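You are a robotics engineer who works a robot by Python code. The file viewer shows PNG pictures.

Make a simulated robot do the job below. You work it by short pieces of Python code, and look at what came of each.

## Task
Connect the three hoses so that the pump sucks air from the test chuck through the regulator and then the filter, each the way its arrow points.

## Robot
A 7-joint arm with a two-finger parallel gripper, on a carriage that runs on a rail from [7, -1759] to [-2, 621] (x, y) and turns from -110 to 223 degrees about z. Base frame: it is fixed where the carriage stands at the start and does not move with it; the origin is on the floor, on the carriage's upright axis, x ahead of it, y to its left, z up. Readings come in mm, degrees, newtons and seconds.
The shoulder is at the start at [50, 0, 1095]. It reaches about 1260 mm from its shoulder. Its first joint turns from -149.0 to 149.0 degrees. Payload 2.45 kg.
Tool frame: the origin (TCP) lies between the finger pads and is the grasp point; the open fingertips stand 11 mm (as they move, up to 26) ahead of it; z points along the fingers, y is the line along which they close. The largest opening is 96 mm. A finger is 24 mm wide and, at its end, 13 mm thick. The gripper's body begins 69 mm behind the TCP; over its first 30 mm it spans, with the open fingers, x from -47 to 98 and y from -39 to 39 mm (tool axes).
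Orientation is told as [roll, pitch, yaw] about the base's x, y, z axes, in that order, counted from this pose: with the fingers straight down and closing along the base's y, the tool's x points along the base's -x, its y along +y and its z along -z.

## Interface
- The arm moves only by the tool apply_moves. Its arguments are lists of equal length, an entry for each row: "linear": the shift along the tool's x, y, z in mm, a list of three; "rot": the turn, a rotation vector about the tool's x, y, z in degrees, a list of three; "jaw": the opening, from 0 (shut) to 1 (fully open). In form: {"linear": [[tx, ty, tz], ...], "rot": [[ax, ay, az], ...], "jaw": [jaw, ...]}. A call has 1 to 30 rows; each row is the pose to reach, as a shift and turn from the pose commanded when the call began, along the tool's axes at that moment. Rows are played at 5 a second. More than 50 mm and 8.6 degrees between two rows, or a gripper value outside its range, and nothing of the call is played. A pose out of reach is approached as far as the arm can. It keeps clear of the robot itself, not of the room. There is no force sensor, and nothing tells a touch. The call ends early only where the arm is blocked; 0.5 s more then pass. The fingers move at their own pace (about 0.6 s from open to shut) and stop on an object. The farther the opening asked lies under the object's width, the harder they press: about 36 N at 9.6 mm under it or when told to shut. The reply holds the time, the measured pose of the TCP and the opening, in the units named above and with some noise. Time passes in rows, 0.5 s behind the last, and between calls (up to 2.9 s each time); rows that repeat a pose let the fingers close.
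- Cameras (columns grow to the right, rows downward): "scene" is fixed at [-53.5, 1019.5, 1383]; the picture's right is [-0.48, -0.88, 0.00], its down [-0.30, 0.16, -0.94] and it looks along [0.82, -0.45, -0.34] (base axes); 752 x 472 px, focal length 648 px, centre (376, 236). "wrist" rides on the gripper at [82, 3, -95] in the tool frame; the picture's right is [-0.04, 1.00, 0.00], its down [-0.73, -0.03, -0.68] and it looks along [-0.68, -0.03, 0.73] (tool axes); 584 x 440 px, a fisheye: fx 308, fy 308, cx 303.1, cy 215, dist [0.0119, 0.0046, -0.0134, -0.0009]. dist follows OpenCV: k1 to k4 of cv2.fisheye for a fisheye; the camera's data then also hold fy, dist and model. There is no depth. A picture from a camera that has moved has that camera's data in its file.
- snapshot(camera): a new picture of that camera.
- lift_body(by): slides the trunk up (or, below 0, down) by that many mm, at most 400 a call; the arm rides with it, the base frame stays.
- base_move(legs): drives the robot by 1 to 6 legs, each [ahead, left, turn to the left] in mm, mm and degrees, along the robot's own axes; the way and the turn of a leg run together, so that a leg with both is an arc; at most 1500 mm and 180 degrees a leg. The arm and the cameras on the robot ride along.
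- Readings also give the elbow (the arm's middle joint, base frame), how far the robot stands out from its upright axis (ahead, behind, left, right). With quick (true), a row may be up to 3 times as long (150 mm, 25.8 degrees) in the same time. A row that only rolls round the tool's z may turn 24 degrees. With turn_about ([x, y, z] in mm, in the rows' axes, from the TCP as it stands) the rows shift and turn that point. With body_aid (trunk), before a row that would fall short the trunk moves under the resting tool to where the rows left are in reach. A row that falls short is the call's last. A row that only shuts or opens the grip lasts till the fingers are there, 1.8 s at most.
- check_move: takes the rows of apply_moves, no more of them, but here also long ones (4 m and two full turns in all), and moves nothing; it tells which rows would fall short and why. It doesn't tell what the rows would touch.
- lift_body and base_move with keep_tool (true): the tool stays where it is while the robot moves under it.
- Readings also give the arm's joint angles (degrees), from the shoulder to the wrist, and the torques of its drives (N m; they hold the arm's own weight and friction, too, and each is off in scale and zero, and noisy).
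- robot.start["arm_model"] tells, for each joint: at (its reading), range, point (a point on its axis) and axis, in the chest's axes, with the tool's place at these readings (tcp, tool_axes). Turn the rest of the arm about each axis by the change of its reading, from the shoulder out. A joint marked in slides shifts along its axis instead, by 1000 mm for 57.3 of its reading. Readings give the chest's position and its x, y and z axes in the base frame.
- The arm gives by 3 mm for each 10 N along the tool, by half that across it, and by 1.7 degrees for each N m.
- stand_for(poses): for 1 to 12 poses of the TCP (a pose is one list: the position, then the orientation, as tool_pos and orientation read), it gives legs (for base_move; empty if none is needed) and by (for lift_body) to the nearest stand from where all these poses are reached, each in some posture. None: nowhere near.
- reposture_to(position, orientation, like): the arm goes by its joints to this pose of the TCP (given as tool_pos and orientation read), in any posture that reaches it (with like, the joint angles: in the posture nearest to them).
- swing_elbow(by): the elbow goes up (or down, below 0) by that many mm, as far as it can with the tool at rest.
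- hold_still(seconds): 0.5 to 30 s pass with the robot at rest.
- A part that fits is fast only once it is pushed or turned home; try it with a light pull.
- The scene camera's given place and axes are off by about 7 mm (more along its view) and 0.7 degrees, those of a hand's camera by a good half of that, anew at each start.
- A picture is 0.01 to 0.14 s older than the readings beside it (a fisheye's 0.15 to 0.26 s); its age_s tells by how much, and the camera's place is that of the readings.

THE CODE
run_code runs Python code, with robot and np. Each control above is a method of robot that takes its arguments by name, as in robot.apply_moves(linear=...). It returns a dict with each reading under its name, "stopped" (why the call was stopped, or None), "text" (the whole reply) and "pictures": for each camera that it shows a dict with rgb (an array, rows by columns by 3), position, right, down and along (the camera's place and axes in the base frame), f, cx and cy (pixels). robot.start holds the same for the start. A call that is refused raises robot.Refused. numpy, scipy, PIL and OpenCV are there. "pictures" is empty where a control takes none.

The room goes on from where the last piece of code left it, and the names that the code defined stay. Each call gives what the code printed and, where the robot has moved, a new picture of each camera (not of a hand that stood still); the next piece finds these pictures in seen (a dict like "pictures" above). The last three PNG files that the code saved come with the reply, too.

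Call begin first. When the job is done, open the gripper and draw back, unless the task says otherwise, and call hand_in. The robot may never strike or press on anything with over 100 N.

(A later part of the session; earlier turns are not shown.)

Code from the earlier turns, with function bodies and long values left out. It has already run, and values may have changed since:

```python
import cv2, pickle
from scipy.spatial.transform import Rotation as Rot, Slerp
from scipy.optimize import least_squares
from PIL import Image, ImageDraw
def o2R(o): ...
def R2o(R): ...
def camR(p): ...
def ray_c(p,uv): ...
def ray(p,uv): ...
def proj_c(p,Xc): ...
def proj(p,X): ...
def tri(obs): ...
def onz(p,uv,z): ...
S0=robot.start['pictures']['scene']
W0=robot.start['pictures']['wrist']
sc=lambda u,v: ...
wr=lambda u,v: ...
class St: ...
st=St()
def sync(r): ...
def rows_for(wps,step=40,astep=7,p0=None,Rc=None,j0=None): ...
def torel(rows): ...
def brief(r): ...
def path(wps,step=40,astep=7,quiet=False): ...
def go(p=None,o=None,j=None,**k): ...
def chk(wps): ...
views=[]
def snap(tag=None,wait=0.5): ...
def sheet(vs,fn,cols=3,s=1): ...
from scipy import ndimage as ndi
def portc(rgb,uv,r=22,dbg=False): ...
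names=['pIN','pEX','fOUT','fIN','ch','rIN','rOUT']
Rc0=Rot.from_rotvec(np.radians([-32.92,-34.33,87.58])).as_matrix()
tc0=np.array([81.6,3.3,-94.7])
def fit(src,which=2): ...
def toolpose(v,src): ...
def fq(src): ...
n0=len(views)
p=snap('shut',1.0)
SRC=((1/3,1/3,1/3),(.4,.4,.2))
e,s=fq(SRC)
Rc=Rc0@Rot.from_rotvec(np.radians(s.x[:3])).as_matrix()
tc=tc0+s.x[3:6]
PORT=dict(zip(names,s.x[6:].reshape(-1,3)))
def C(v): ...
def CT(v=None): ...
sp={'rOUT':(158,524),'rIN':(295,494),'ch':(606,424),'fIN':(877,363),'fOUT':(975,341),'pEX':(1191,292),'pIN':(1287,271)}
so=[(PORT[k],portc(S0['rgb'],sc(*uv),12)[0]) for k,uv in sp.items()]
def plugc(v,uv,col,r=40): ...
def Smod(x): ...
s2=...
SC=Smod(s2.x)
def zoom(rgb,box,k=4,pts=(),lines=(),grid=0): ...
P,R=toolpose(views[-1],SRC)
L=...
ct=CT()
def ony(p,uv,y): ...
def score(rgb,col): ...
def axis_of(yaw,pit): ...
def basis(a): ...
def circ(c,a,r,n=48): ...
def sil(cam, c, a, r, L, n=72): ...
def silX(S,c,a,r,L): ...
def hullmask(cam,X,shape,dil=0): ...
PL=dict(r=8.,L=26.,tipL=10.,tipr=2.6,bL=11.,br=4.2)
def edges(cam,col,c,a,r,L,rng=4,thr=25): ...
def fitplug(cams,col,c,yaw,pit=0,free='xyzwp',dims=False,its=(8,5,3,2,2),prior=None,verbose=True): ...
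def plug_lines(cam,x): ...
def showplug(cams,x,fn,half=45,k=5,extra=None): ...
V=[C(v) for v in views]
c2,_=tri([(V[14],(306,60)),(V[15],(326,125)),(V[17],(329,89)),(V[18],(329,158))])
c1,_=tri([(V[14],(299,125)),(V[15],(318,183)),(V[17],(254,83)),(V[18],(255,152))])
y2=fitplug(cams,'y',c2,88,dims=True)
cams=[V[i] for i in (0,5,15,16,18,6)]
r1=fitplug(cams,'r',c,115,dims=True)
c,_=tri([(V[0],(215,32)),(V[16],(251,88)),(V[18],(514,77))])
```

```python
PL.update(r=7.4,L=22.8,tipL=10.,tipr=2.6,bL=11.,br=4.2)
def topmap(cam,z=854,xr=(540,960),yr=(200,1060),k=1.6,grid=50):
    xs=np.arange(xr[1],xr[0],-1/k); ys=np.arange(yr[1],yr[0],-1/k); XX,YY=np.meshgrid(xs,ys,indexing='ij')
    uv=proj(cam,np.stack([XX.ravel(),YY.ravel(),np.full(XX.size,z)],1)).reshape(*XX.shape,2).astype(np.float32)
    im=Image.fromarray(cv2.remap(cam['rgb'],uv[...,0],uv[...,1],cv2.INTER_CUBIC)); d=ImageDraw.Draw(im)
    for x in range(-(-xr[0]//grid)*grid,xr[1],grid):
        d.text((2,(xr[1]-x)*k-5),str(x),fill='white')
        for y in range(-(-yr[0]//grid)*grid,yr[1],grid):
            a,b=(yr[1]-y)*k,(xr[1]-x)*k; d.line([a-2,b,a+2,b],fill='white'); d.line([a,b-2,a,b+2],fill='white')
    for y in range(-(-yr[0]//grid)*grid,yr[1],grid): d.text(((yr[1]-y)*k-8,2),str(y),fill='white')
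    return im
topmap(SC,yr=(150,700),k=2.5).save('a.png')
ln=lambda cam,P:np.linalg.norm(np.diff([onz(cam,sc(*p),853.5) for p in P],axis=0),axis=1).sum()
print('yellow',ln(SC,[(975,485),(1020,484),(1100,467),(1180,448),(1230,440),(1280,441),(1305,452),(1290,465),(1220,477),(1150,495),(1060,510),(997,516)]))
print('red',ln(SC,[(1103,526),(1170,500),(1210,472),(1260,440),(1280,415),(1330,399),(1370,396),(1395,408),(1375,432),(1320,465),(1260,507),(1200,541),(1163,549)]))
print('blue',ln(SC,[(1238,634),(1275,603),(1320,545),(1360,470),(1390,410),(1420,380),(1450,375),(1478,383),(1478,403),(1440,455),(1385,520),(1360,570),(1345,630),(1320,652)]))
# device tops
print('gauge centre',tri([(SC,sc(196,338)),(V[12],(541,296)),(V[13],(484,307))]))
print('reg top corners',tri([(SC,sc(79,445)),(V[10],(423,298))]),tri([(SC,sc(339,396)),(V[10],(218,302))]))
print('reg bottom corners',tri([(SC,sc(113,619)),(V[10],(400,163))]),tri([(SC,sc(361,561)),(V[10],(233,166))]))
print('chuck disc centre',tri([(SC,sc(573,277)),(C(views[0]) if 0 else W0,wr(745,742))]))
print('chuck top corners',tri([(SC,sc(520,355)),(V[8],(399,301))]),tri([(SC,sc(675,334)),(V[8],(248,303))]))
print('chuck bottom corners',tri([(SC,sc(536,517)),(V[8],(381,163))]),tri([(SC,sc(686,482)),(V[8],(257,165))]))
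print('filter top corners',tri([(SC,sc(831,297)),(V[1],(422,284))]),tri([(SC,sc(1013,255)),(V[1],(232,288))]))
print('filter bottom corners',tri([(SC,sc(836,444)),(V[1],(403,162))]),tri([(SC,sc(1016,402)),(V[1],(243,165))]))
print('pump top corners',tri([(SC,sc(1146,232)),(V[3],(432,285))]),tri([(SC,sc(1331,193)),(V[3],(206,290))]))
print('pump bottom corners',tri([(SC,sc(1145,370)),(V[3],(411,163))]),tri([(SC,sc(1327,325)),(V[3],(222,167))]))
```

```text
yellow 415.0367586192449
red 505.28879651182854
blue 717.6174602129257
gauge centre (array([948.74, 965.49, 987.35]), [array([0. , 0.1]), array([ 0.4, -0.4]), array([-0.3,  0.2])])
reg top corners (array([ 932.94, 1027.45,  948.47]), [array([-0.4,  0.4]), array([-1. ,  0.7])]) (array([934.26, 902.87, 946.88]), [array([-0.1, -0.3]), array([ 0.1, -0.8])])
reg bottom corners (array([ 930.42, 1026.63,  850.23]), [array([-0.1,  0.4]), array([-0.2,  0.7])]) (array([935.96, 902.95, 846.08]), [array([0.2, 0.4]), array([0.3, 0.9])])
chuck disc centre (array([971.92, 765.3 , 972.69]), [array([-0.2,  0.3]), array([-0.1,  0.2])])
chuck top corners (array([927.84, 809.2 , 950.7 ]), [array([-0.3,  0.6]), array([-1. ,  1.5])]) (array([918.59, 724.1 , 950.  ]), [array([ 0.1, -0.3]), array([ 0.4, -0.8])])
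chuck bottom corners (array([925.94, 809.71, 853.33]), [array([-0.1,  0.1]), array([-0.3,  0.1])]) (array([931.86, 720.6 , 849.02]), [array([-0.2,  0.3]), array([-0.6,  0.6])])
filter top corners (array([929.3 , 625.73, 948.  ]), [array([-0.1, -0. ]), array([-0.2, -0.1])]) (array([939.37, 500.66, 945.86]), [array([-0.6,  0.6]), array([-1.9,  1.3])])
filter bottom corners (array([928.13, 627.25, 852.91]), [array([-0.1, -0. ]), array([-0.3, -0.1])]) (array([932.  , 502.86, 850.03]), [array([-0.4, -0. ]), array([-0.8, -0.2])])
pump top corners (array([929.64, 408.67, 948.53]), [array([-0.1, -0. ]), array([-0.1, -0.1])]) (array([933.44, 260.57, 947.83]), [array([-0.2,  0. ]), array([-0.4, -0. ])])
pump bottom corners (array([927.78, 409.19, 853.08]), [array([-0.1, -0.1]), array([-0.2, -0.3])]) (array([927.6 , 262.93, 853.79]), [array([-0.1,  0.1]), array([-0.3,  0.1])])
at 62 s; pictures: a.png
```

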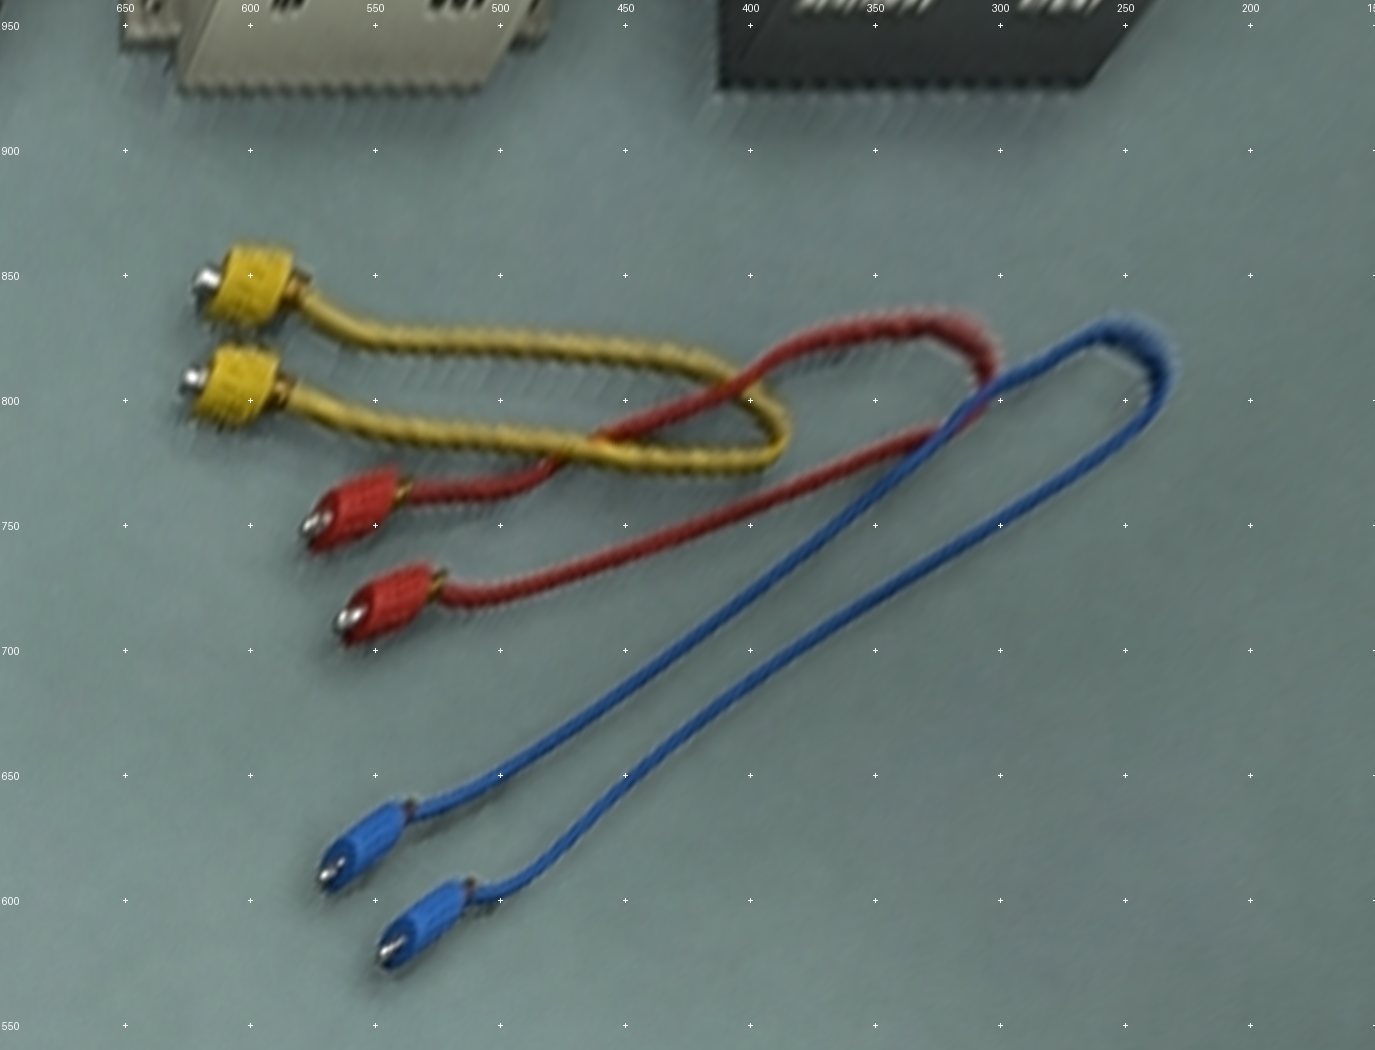

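```python
print('filter back corner',onz(SC,sc(793,264),950),'pump back',onz(SC,sc(1042,171),950))
go([760,720,900],[0,-15,90],0.16); go([760,720,886])
for z in np.arange(885,874,-1.0):
    r=go([760,720,z],quiet=True); p=snap('touch',0); P,R=toolpose(p,SRC)
    print(z,r['tool_pos'],P,r['joint torques'],r['gripper_width'])
    if z==885: t0=r['joint torques'][1]
    if abs(r['joint torques'][1]-t0)>3.5: break
go([760,720,930])
```

```text
filter back corner [984.52 627.28 950.  ] pump back [1063.55  410.89  950.  ]
t 62.8 pos [759.1, 718.1, 899.6] ori [-0.1, -14.7, 90.1] w 14.5 err [-0.9 -1.9 -0.4] q [-15.2, 91.1, 7.9, 7.9, 14.2, -87.1, -75.1] stop None
t 63.5 pos [760.1, 718.2, 886.1] ori [-0.2, -14.9, 90.1] w 14.5 err [ 0.1 -1.8  0.1] q [-15.1, 90.1, 7.9, 7.9, 14.2, -86.1, -75.3] stop None
885.0 [759.9, 717.8, 884.6] [760.19 718.45 885.24] [0.38, 23.32, 0.92, -0.7, 0.47, 0.26, -0.23] 14.5
884.0 [760.7, 717.7, 885.0] [760.53 718.48 884.27] [0.76, 22.5, 0.11, -1.31, 0.24, 0.36, -0.16] 14.5
883.0 [760.8, 717.6, 883.4] [760.93 718.09 883.36] [1.11, 23.49, 0.09, -1.58, 0.44, 0.36, -0.12] 14.5
882.0 [761.0, 718.8, 882.3] [760.55 718.89 881.87] [0.85, 23.0, -0.27, -1.78, 0.4, 0.3, -0.26] 14.5
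881.0 [759.9, 718.2, 881.1] [760.09 718.62 881.38] [0.89, 22.66, 0.55, -1.6, 0.4, 0.37, -0.22] 14.5
880.0 [759.9, 717.6, 880.6] [760.33 718.52 880.52] [-0.14, 22.7, 0.26, -1.42, 0.33, 0.38, -0.23] 14.5
879.0 [759.9, 718.2, 878.5] [760.63 718.73 879.04] [0.29, 22.14, 0.1, -2.06, 0.45, 0.31, -0.14] 14.5
878.0 [760.3, 718.7, 878.8] [760.7  718.75 878.63] [0.34, 22.07, -0.17, -1.49, 0.34, 0.26, -0.41] 14.5
877.0 [760.2, 718.7, 878.7] [760.66 718.75 878.27] [0.71, 21.05, -0.24, -2.19, 0.14, 0.24, -0.18] 14.5
876.0 [760.2, 718.7, 878.7] [760.66 718.75 877.91] [0.59, 19.96, 0.63, -1.71, 0.12, 0.12, -0.2] 14.5
875.0 [760.2, 718.7, 878.7] [760.67 718.75 877.58] [0.73, 17.97, 0.5, -2.67, -0.04, 0.17, -0.12] 14.5
t 68.7 pos [760.1, 717.6, 928.8] ori [-0.2, -14.7, 90.0] w 14.5 err [ 0.1 -2.4 -1.2] q [-15.2, 93.4, 8.0, 8.0, 14.1, -89.3, -74.5] stop None
at 69 s; pictures: scene, wrist
```

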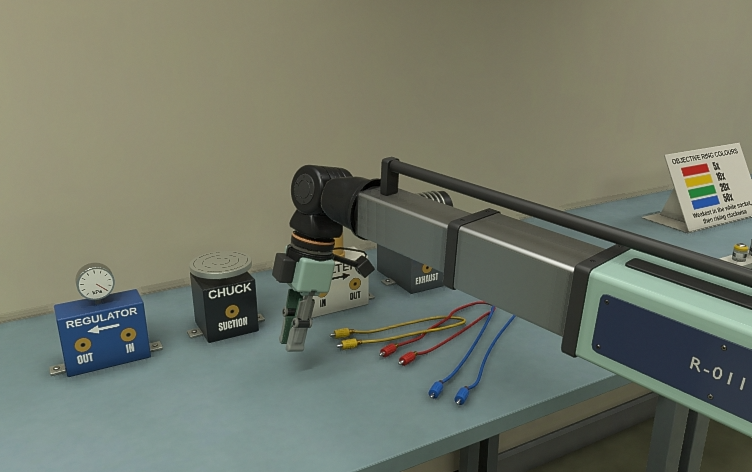

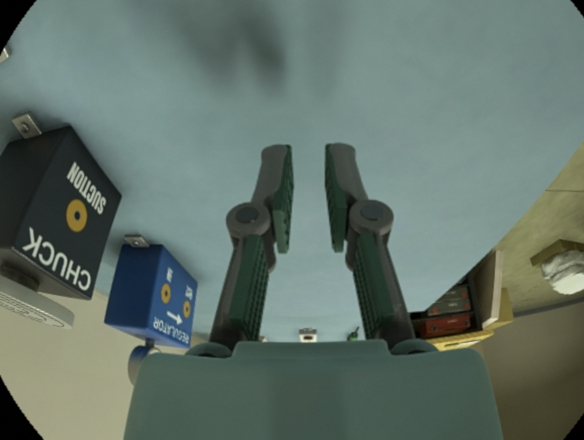

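```python
n0=len(views)
go([620,600,940],[0,5,90],0.33,quiet=True); snap('b')
go([630,545,925],[0,10,50],quiet=True); snap('b')
go([600,570,925],[0,0,135],quiet=True); snap('b')
go([620,555,915],[0,-15,135]); snap('b')
sheet(views[n0:],'a.png',2,1.5)
cams=[C(v) for v in views[n0:]]
print([onz(SC,sc(*p),858) for p in [(1218,657),(1296,676)]])
b1=fitplug(cams,'b',onz(SC,sc(1218,657),858),135,dims=True); showplug(cams,b1,'b.png')
b2=fitplug(cams,'b',onz(SC,sc(1296,676),858),135,dims=True)
```

```text
t 77.6 pos [620.7, 552.8, 915.0] ori [-0.1, -14.9, 134.8] w 32.0 err [ 0.7 -2.2  0. ] q [-4.1, 92.7, 4.4, 4.4, 11.5, -102.3, -129.2] stop None
[array([617.75, 557.75, 858.  ]), array([586.08, 534.18, 858.  ])]
b [616.63 558.24 857.49 126.9    0.02   7.36  22.62] n [48, 35, 54, 49] rms 0.63
b [585.44 534.6  857.52 127.82  -2.95   7.36  22.1 ] n [50, 54, 54, 49] rms 0.58
at 78 s; pictures: scene, wrist, a.png, b.png
```

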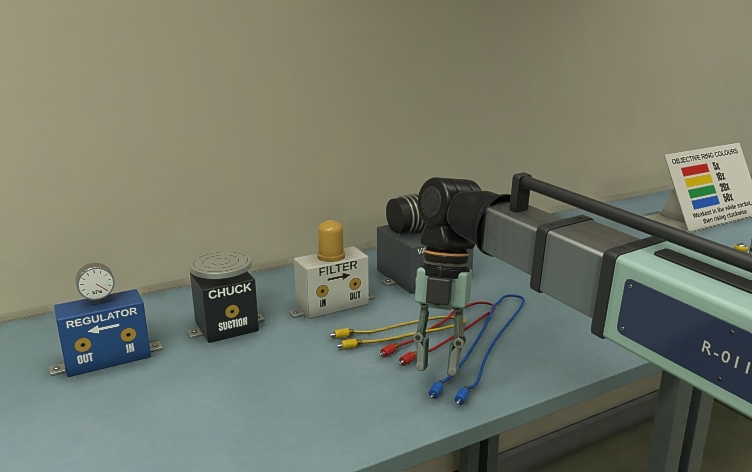

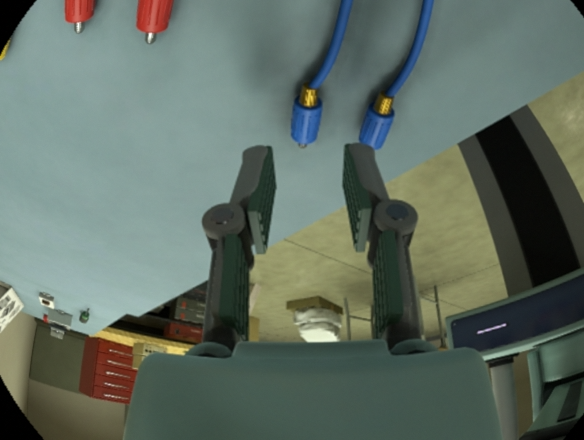

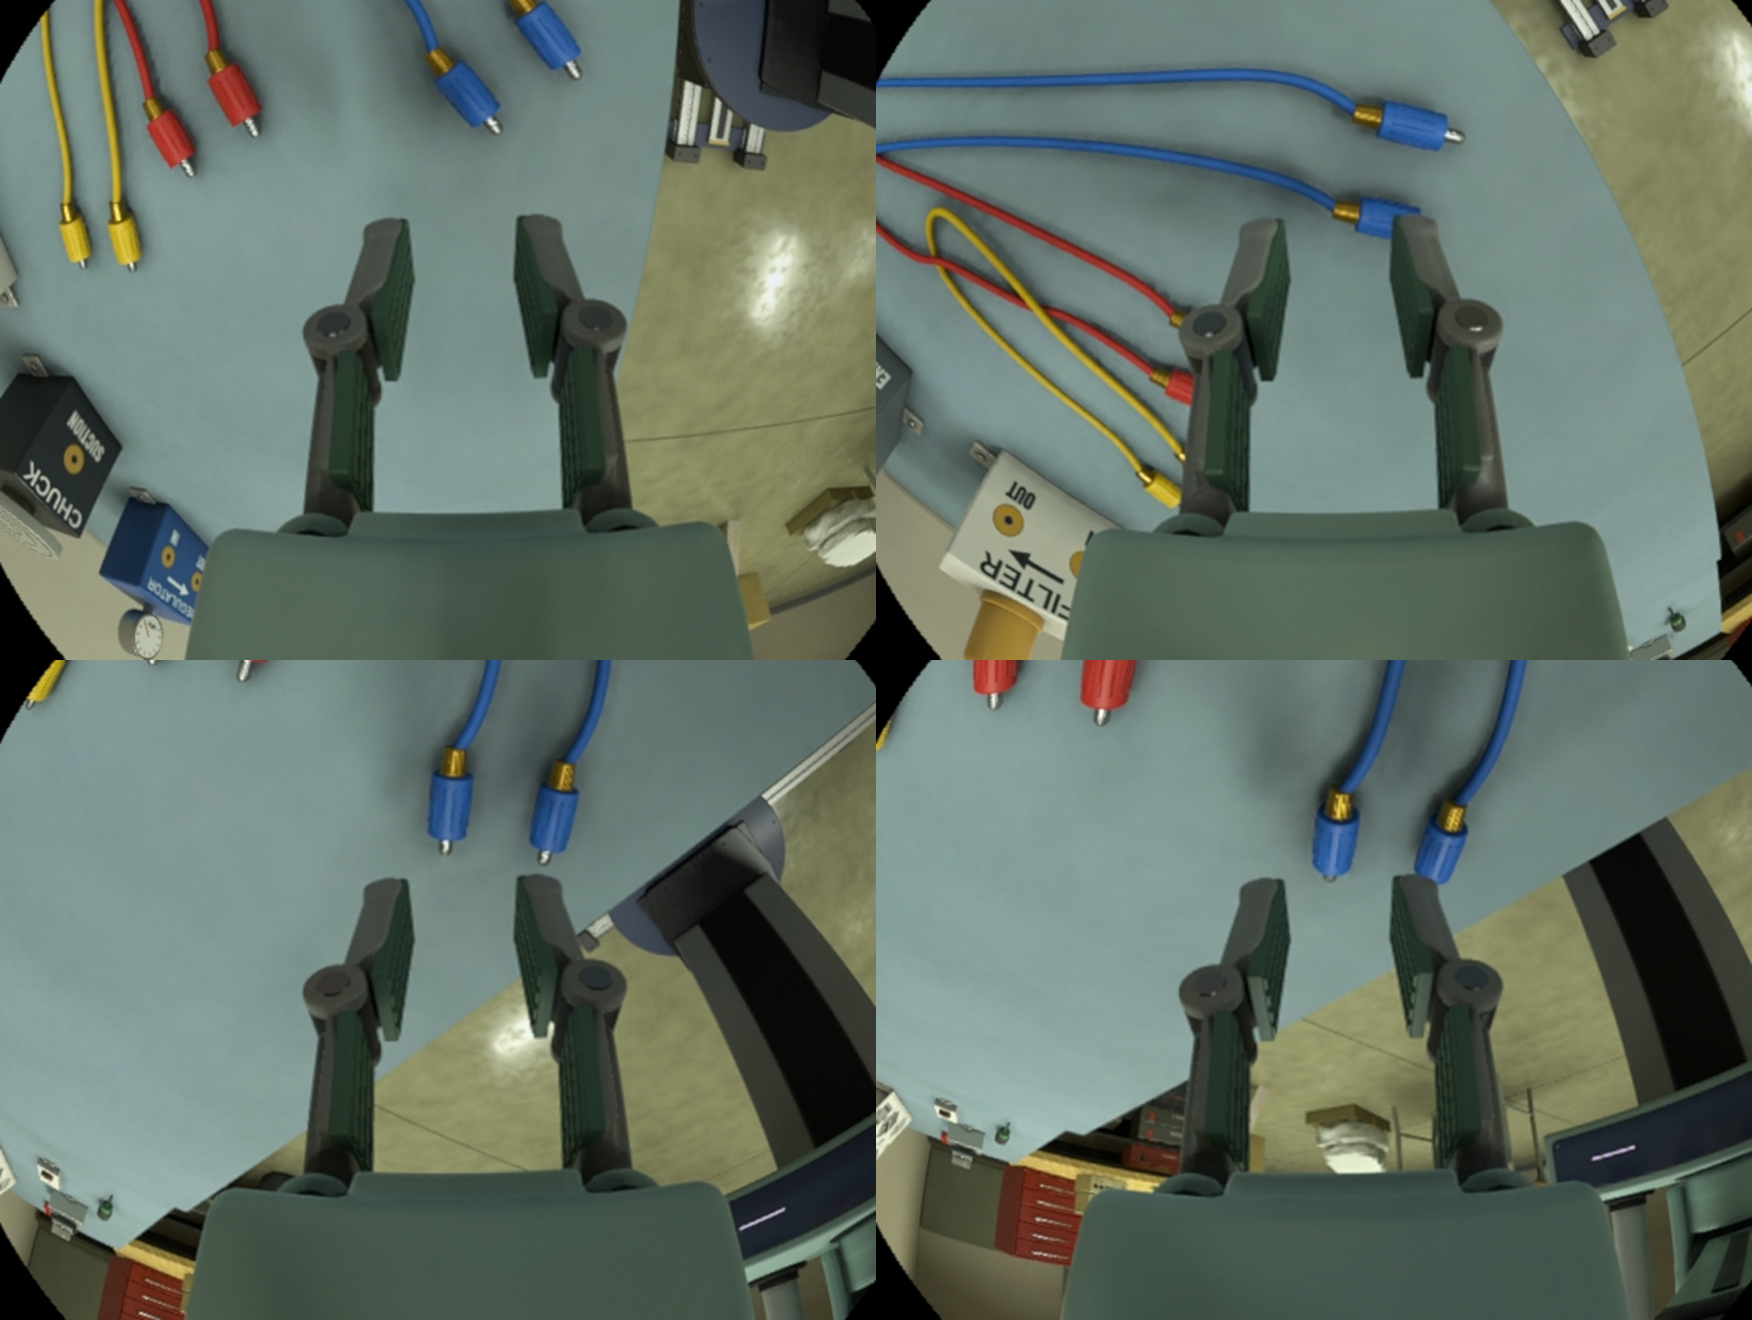

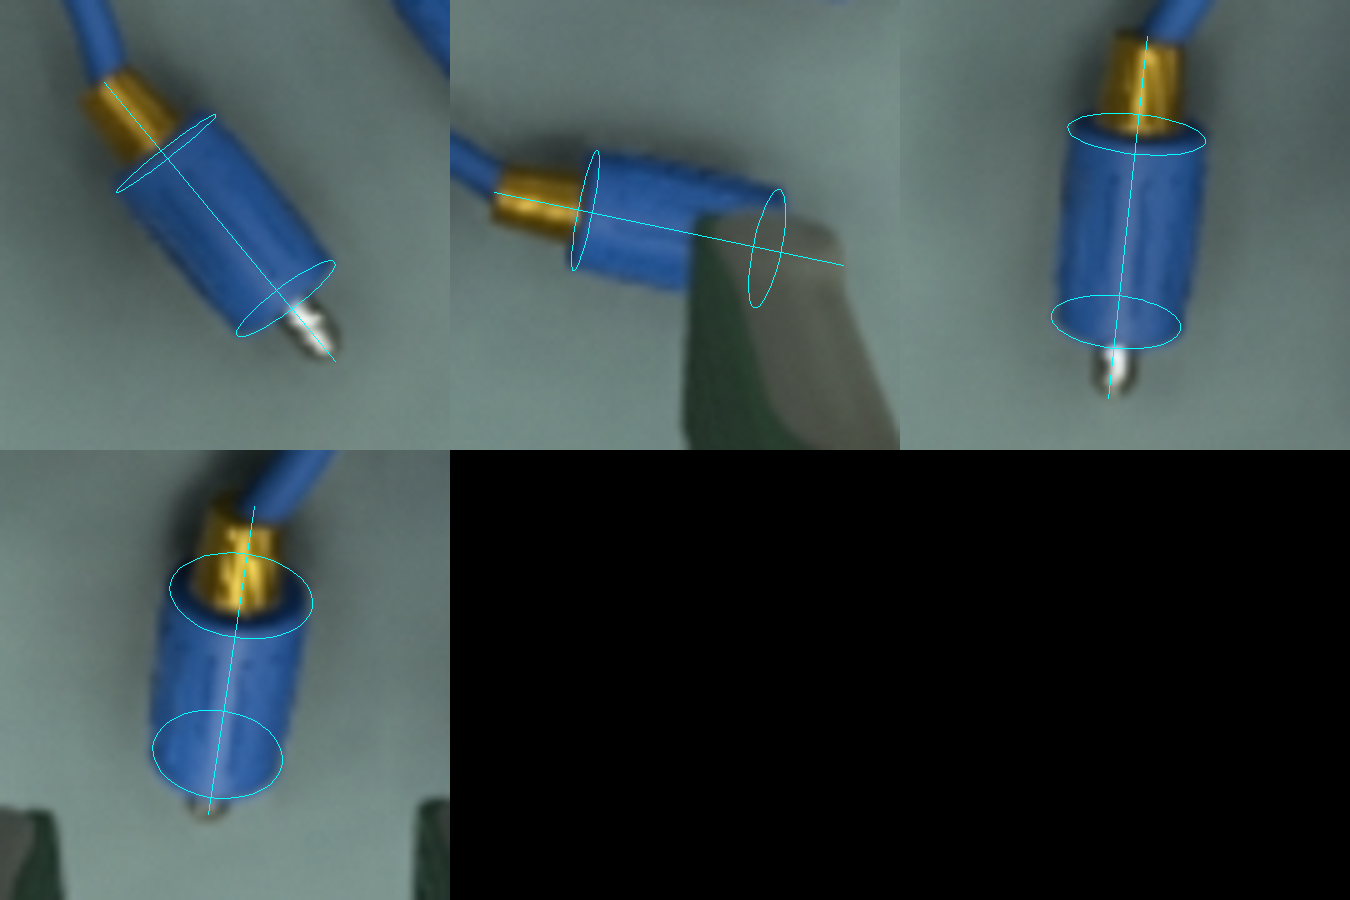

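```python
ZP=857.7; ZG=879.7; FW=9.0; TILT=-15
def pregrasp(col,x,jaw=0.29,z0=900):
    yaw=x[3]; a=axis_of(yaw,0); P=np.r_[(x[:3]-a*FW)[:2],z0]
    go([P[0],P[1],max(z0+15,min(st.p[2],940))],[0,TILT,yaw],jaw,quiet=True); go(P,quiet=True)
    for z in (886,ZG):
        cam=C(snap('pre')); y=fitplug([cam],col,np.r_[x[:2],ZP],x[3],0,free='xyw',its=(6,3,2))
        a=axis_of(y[3],0); want=y[:3]-a*FW; d=want-cam['P']; print(' corr',d[:2],'yaw',y[3]-st.last['orientation'][2])
        yaw=0.5*(yaw+y[3]); go([st.p[0]+d[0],st.p[1]+d[1],z],[0,TILT,yaw],quiet=True,step=8)
    cam=C(snap('pre')); y=fitplug([cam],col,np.r_[y[:2],ZP],y[3],0,free='xyw',its=(4,2,2))
    st.pre=(cam,y); print('plug in tool',cam['R'].T@(y[:3]-cam['P'])); brief(st.last); print(st.last['joint torques'])
    return cam,y
cam,y=pregrasp('b',b1); showplug([cam],y,'a.png',70,6)
```

```text
b [617.19 557.78 857.7  126.8    0.     7.4   22.8 ] n [51] rms 0.29
 corr [0.41 1.11] yaw -0.10444872035238006
b [616.74 557.54 857.7  127.03   0.     7.4   22.8 ] n [50] rms 0.29
 corr [-0.39 -0.75] yaw 0.13112986967048812
b [616.37 558.34 857.7  126.91   0.     7.4   22.8 ] n [49] rms 0.37
plug in tool [-3.82 -0.5  23.94]
t 82.5 pos [621.0, 550.2, 879.4] ori [-0.1, -14.8, 126.9] w 28.0 err [-1.1 -1.2 -0.3] q [-3.4, 89.4, 4.2, 4.2, 12.4, -97.6, -122.9] stop None
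[0.75, 18.98, 0.29, -1.59, 0.36, -0.04, -0.15]
at 82 s; pictures: scene, wrist, a.png
```

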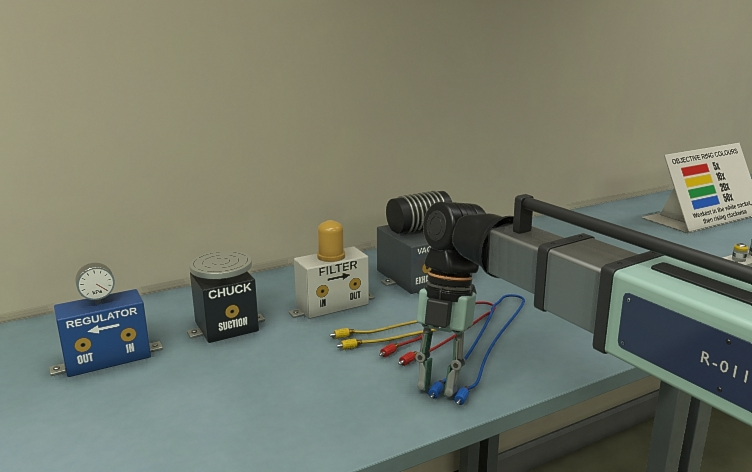

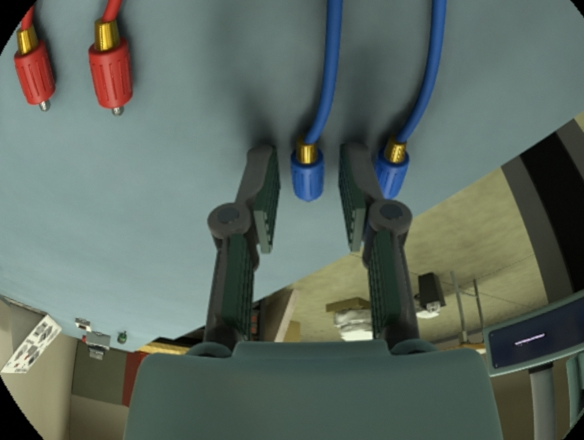

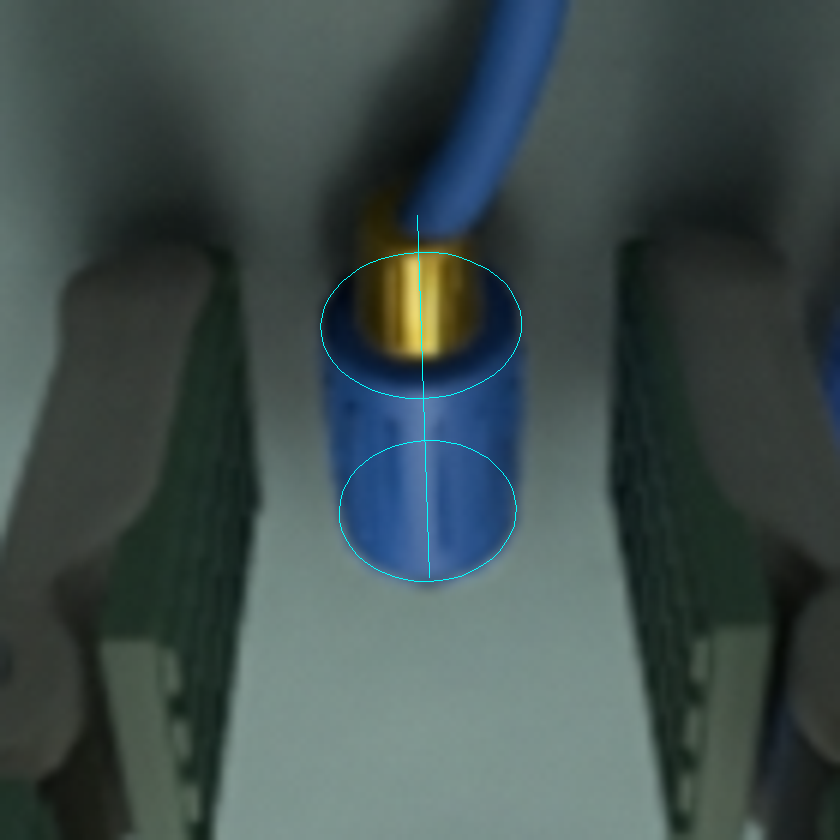

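```python
def CL(v):
    # camera in a 'level' frame fixed to the tool: x forward along the plug, z up, origin TCP
    Rl=o2R([0,TILT,0]); q=dict(v); q['position']=Rl@tc; q['right'],q['down'],q['along']=(Rl@Rc).T; return q
def grasp():
    path([(None,None,0.2),(None,None,0.1),(None,None,0.0),(None,None,0.0),(None,None,0.0)])
    v=snap('closed'); 
    go(st.p+[0,0,25],step=8); w=snap('lifted'); return v,w
cam,y=st.pre
Rl=o2R([0,TILT,0]); c_pre=Rl@cam['R'].T@(y[:3]-cam['P']); print('pre level',c_pre)
va,vb=grasp()
for v in (va,vb):
    h=fitplug([CL(v)],'b',c_pre,0,0,free='xyw',its=(5,3,2)); h2=fitplug([CL(v)],'b',h[:3],0,0,free='xyzwp',its=(3,2,2))
showplug([CL(va),CL(vb)],h,'a.png',60,6)
```

```text
pre level [  9.89  -0.5  -22.13]
t 84.0 pos [621.0, 550.2, 879.4] ori [-0.1, -14.8, 126.9] w 14.9 err [-1.1 -1.2 -0.3] q [-3.4, 89.4, 4.2, 4.2, 12.4, -97.6, -122.9] stop None
t 85.7 pos [619.9, 549.6, 904.0] ori [-0.1, -14.8, 126.9] w 14.9 err [-2.2 -1.8 -0.7] q [-3.4, 91.7, 4.2, 4.3, 12.5, -99.8, -122.3] stop None
b [ 10.08   0.17 -22.13  -0.52   0.     7.4   22.8 ] n [46] rms 0.24
b [ 12.26   0.15 -23.55  -0.52  -0.48   7.4   22.8 ] n [46] rms 0.14
b [ 10.05   0.11 -22.13  -0.28   0.     7.4   22.8 ] n [44] rms 0.31
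b [ 13.15   0.11 -24.2   -0.45  -0.32   7.4   22.8 ] n [46] rms 0.15
at 86 s; pictures: scene, wrist, a.png
```

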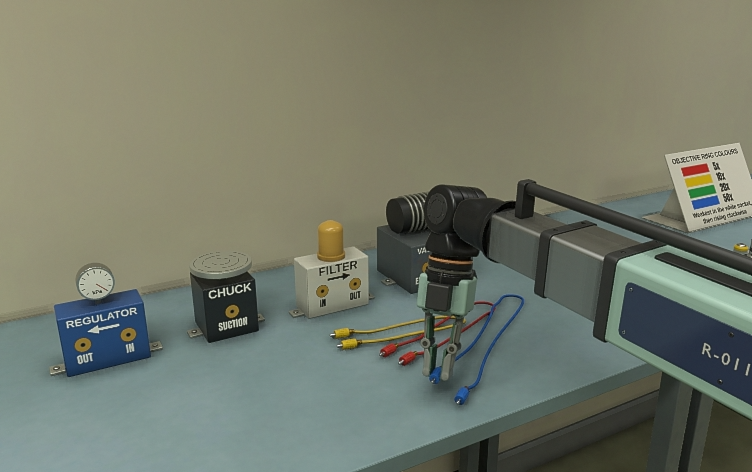

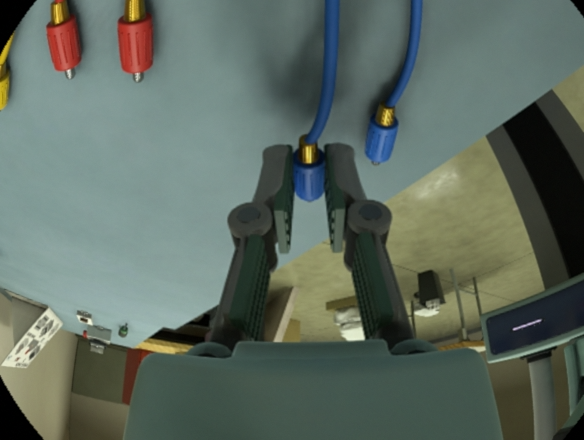

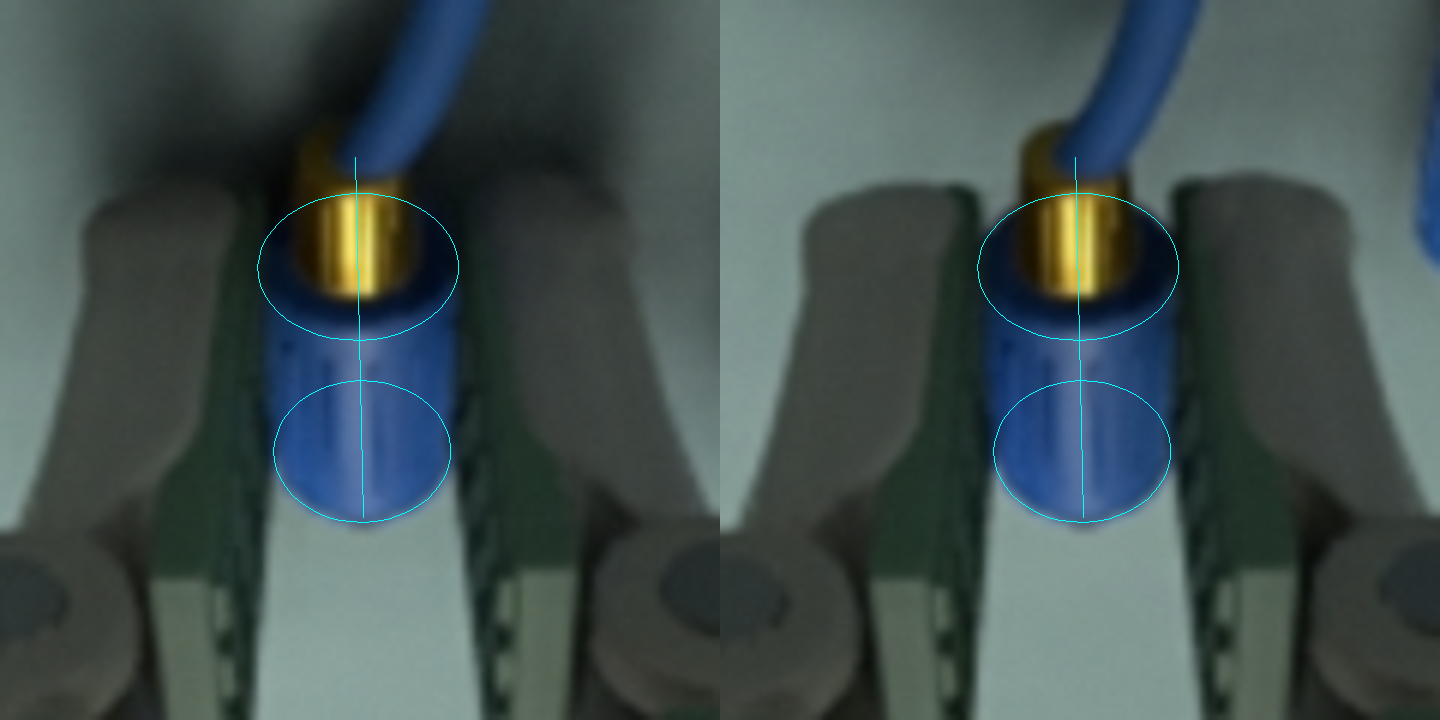

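```python
HB=np.array([10.05,0.11,-22.13])
path([([620,570,970],[0,TILT,120]),([640,720,970],[0,TILT,90])],step=20,astep=6)
```

```text
t 89.4 pos [640.0, 717.4, 969.4] ori [-0.3, -15.0, 90.4] w 14.9 err [ 0.  -2.6 -0.6] q [-18.0, 97.7, 4.8, 4.8, 14.2, -92.7, -71.0] stop None
at 89 s; pictures: scene, wrist
```

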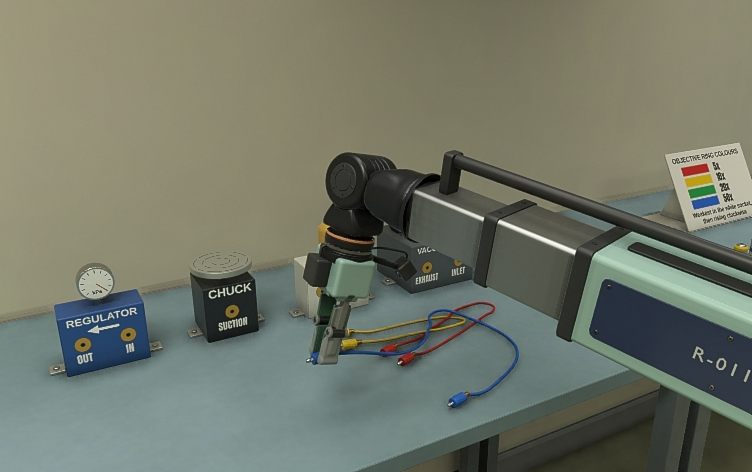

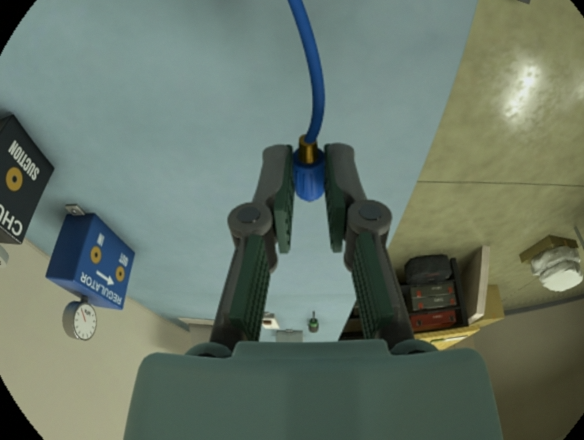

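```python
path([([650,860,970],[0,TILT,85])],step=20,astep=6)
s1=robot.snapshot(camera='scene')['pictures']['scene']; zoom(s1['rgb'],(150,200,600,450),3).save('a.png')
path([([740,970,950],[0,TILT,40]),([840,998,925],[0,TILT,0])],step=20,astep=6)
```

```text
t 91.4 pos [650.0, 857.2, 968.5] ori [-0.1, -15.0, 85.3] w 14.9 err [ 0.  -2.8 -1.5] q [-29.1, 97.0, 6.5, 6.5, 12.4, -88.4, -55.5] stop None
t 95.6 pos [841.3, 995.3, 925.0] ori [0.1, -15.1, -0.1] w 14.9 err [ 1.3 -2.7  0. ] q [-35.5, 92.4, 12.7, 12.7, -8.9, -80.1, 36.3] stop None
at 96 s; pictures: scene, wrist, a.png
```

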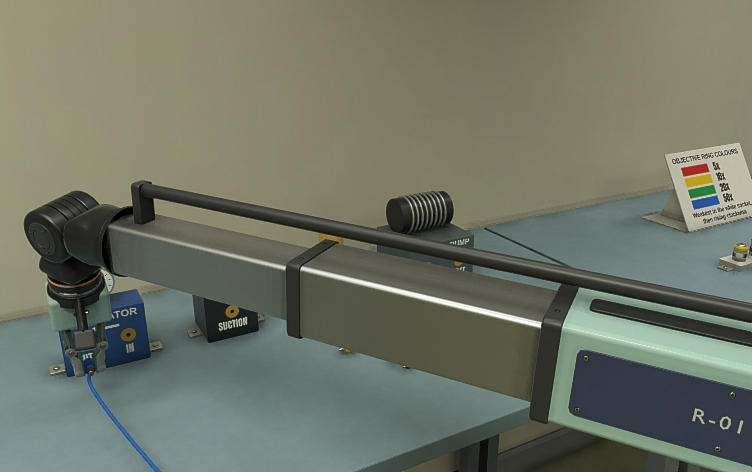

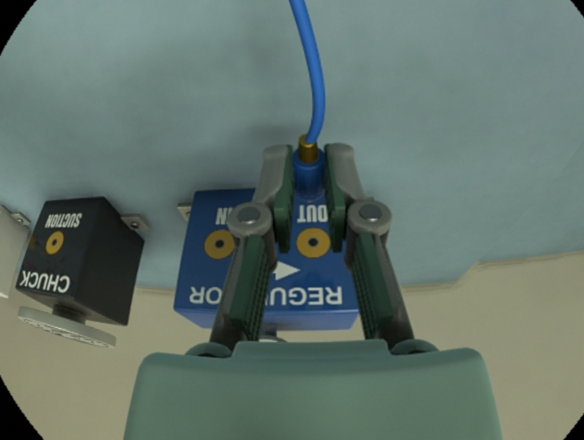

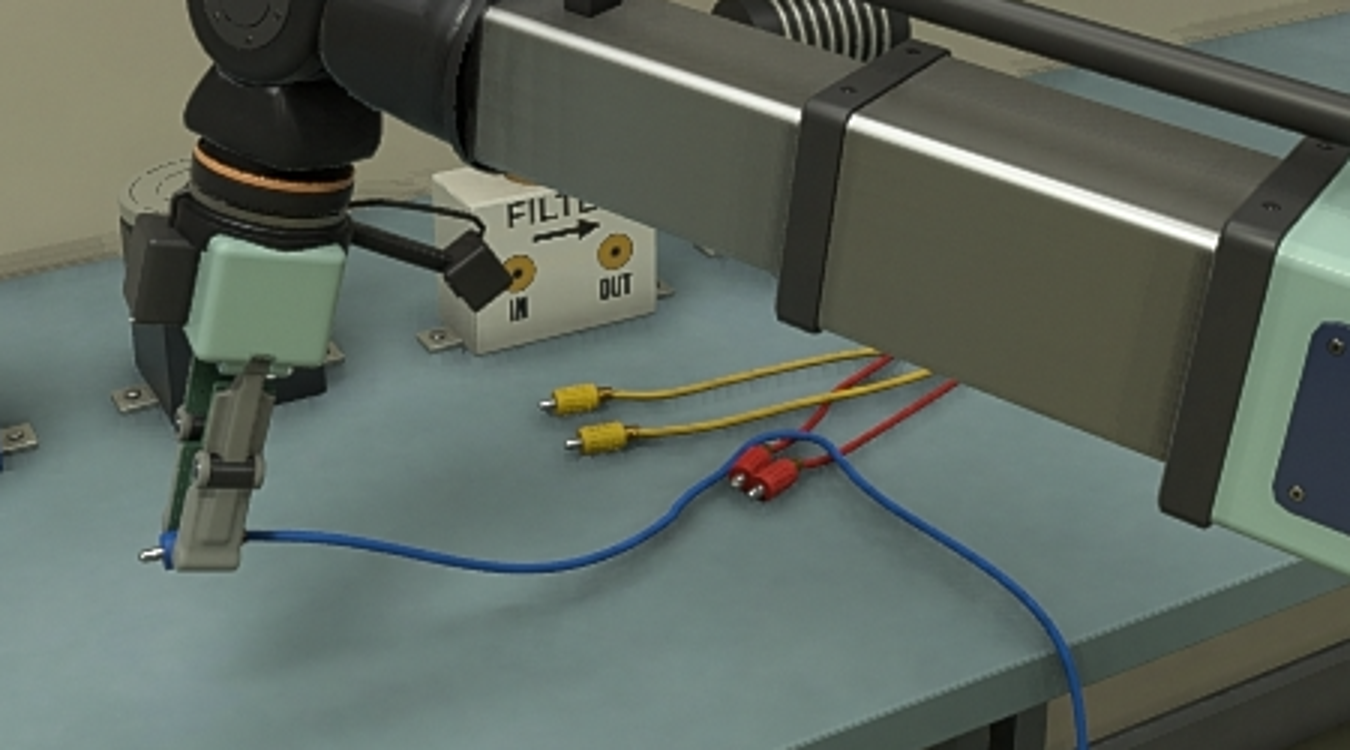

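```python
print(onz(SC,(160,471),854),onz(SC,(120,428),854), onz(SC,(480,425),850),onz(SC,(715,335),850))
path([([810,998,980],[0,TILT,0]),([780,900,1060],[0,-5,90])],step=20,astep=6)
v=snap('look'); Image.fromarray(v['rgb']).resize((1168,880),Image.LANCZOS).save('a.png')
```

```text
[635.7  945.83 854.  ] [749.01 975.53 854.  ] [525.44 547.08 850.  ] [533.4   41.74 850.  ]
t 103.4 pos [780.7, 897.8, 1059.7] ori [0.1, -4.9, 90.2] w 14.9 err [ 0.7 -2.2 -0.3] q [-29.2, 102.1, 11.4, 11.4, 4.4, -99.8, -60.1] stop None
at 104 s; pictures: scene, wrist, a.png
```

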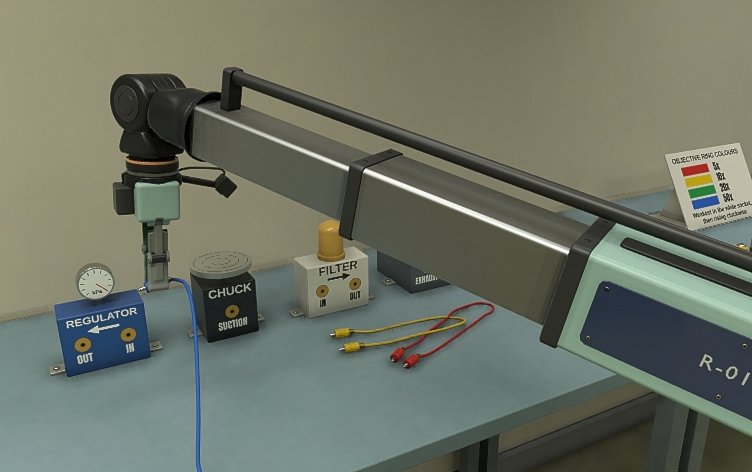

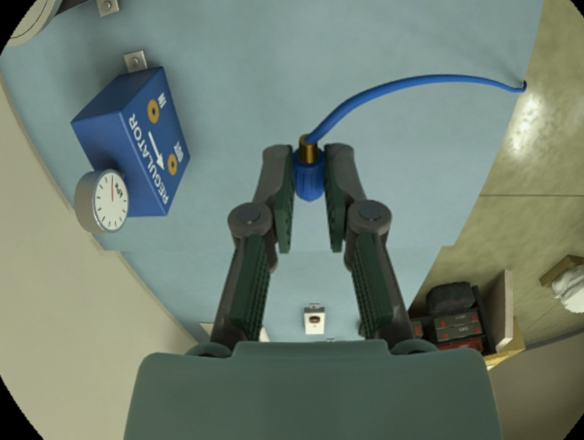

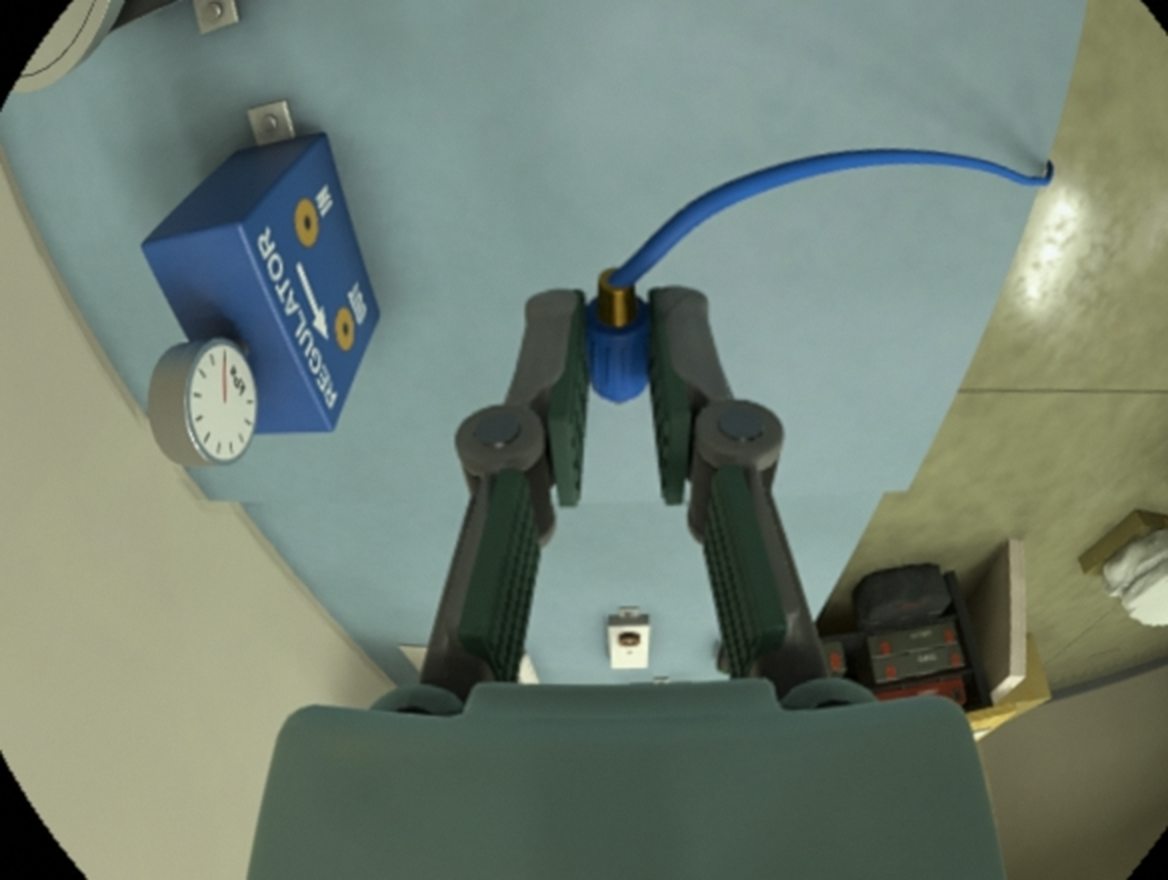

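```python
W=[([680,930,1170],[0,-30,80]),([560,950,1260],[0,-50,70]),([470,970,1320],[0,-70,70]),([470,980,1500],[0,-75,70]),([480,980,1690],[0,-75,70])]
chk(W)
path(W[:3],step=20,astep=6)
```

```text
would fall short: row 5 (row 5: joint 2 at its end (1 is at the shoulder); short by 124.0 mm and 0.0 degrees; no clear posture reaches the last pose from here; it does with the tool turned by [22.0, -2.0, 20.0] degrees about the base axes; with body_aid the robot looks for a place from which the rows are in reach)
t 112.3 pos [469.4, 967.9, 1318.7] ori [0.1, -70.1, 70.0] w 14.9 err [-0.6 -2.1 -1.3] q [-41.1, 122.5, 2.7, 2.7, 31.8, -59.2, -28.2] stop None
at 112 s; pictures: scene, wrist
```

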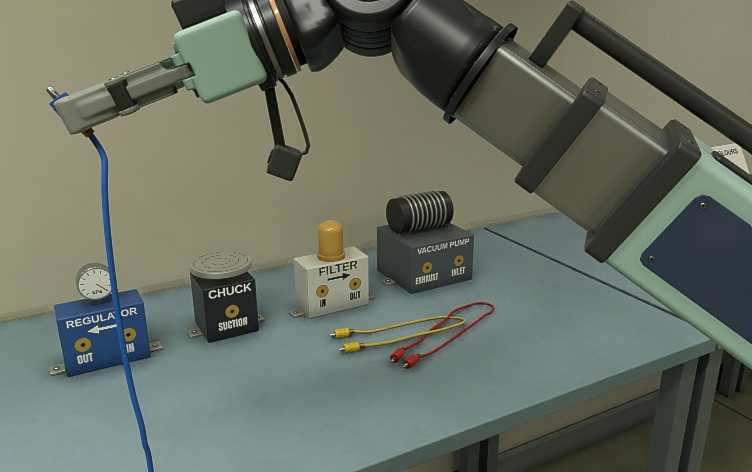

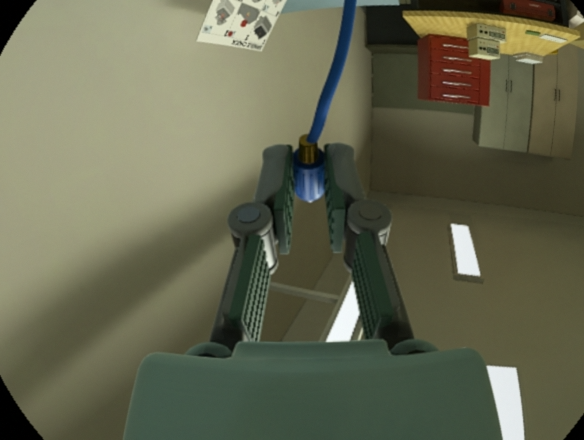

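```python
print(st.last['trunk travel left (down, up)'])
r=robot.lift_body(by=100); print(r['text']); sync(r); st.last=r
W=[([470,1060,1560],[0,-75,80]),([480,1100,1690],[0,-75,80])]
chk(W+[([700,1000,1690],[0,-75,80])])
path(W[:1],step=20,astep=6)
```

```text
[-600.0, 110.0]
time: 117.1
tool_pos: [469.8, 969.6, 1418.5]
orientation: [0.0, -70.3, 70.0]
gripper_width: 14.9
joint angles: [-41.1, 122.4, 2.7, 2.7, 32.0, -59.1, -28.4]
joint torques: [0.56, 15.34, 24.39, 13.65, 0.62, 1.48, -0.13]
elbow: [337.9, 720.0, 1436.9]
trunk travel left (down, up): [-700.0, 10.0]
robot x, y, heading: [-2.1, 467.1, -0.1]
stands out: [500.0, 267.0, 532.0, 2439.0]
chest position: [-1.9, 469.2, 1194.4]
chest axes: [[1.0, 0.0007, 0.0], [-0.0007, 1.0, 0.0], [0.0, 0.0, 1.0]]
every row is in reach
t 119.6 pos [469.7, 1059.0, 1559.9] ori [0.1, -74.8, 79.9] w 14.9 err [-0.3 -1.  -0.1] q [-45.0, 127.8, 6.5, 6.5, 38.5, -62.4, -30.6] stop None
at 120 s; pictures: scene, wrist
```

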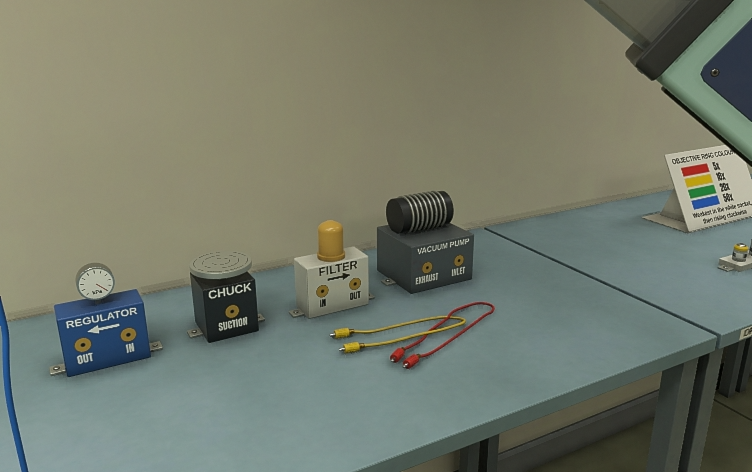

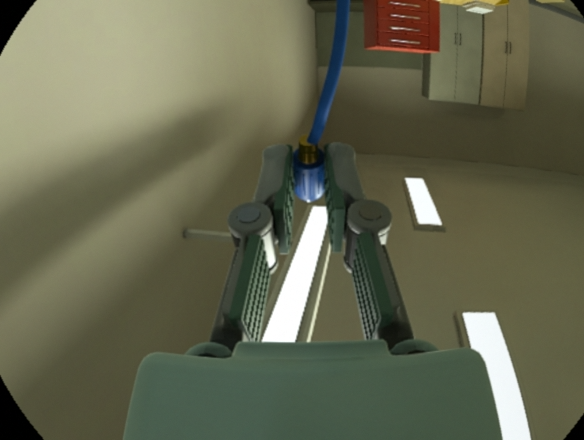

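```python
va=snap('lamp'); go([400,1100,1610],step=15); vb=snap('lamp')
sheet([va,vb],'a.png',2,1.5)
```

```text
t 125.2 pos [399.9, 1100.3, 1611.0] ori [-0.2, -74.7, 80.0] w 14.9 err [-0.1  0.3  1. ] q [-53.4, 131.9, 7.1, 7.1, 28.9, -62.1, -22.0] stop None
at 126 s; pictures: scene, wrist, a.png
```

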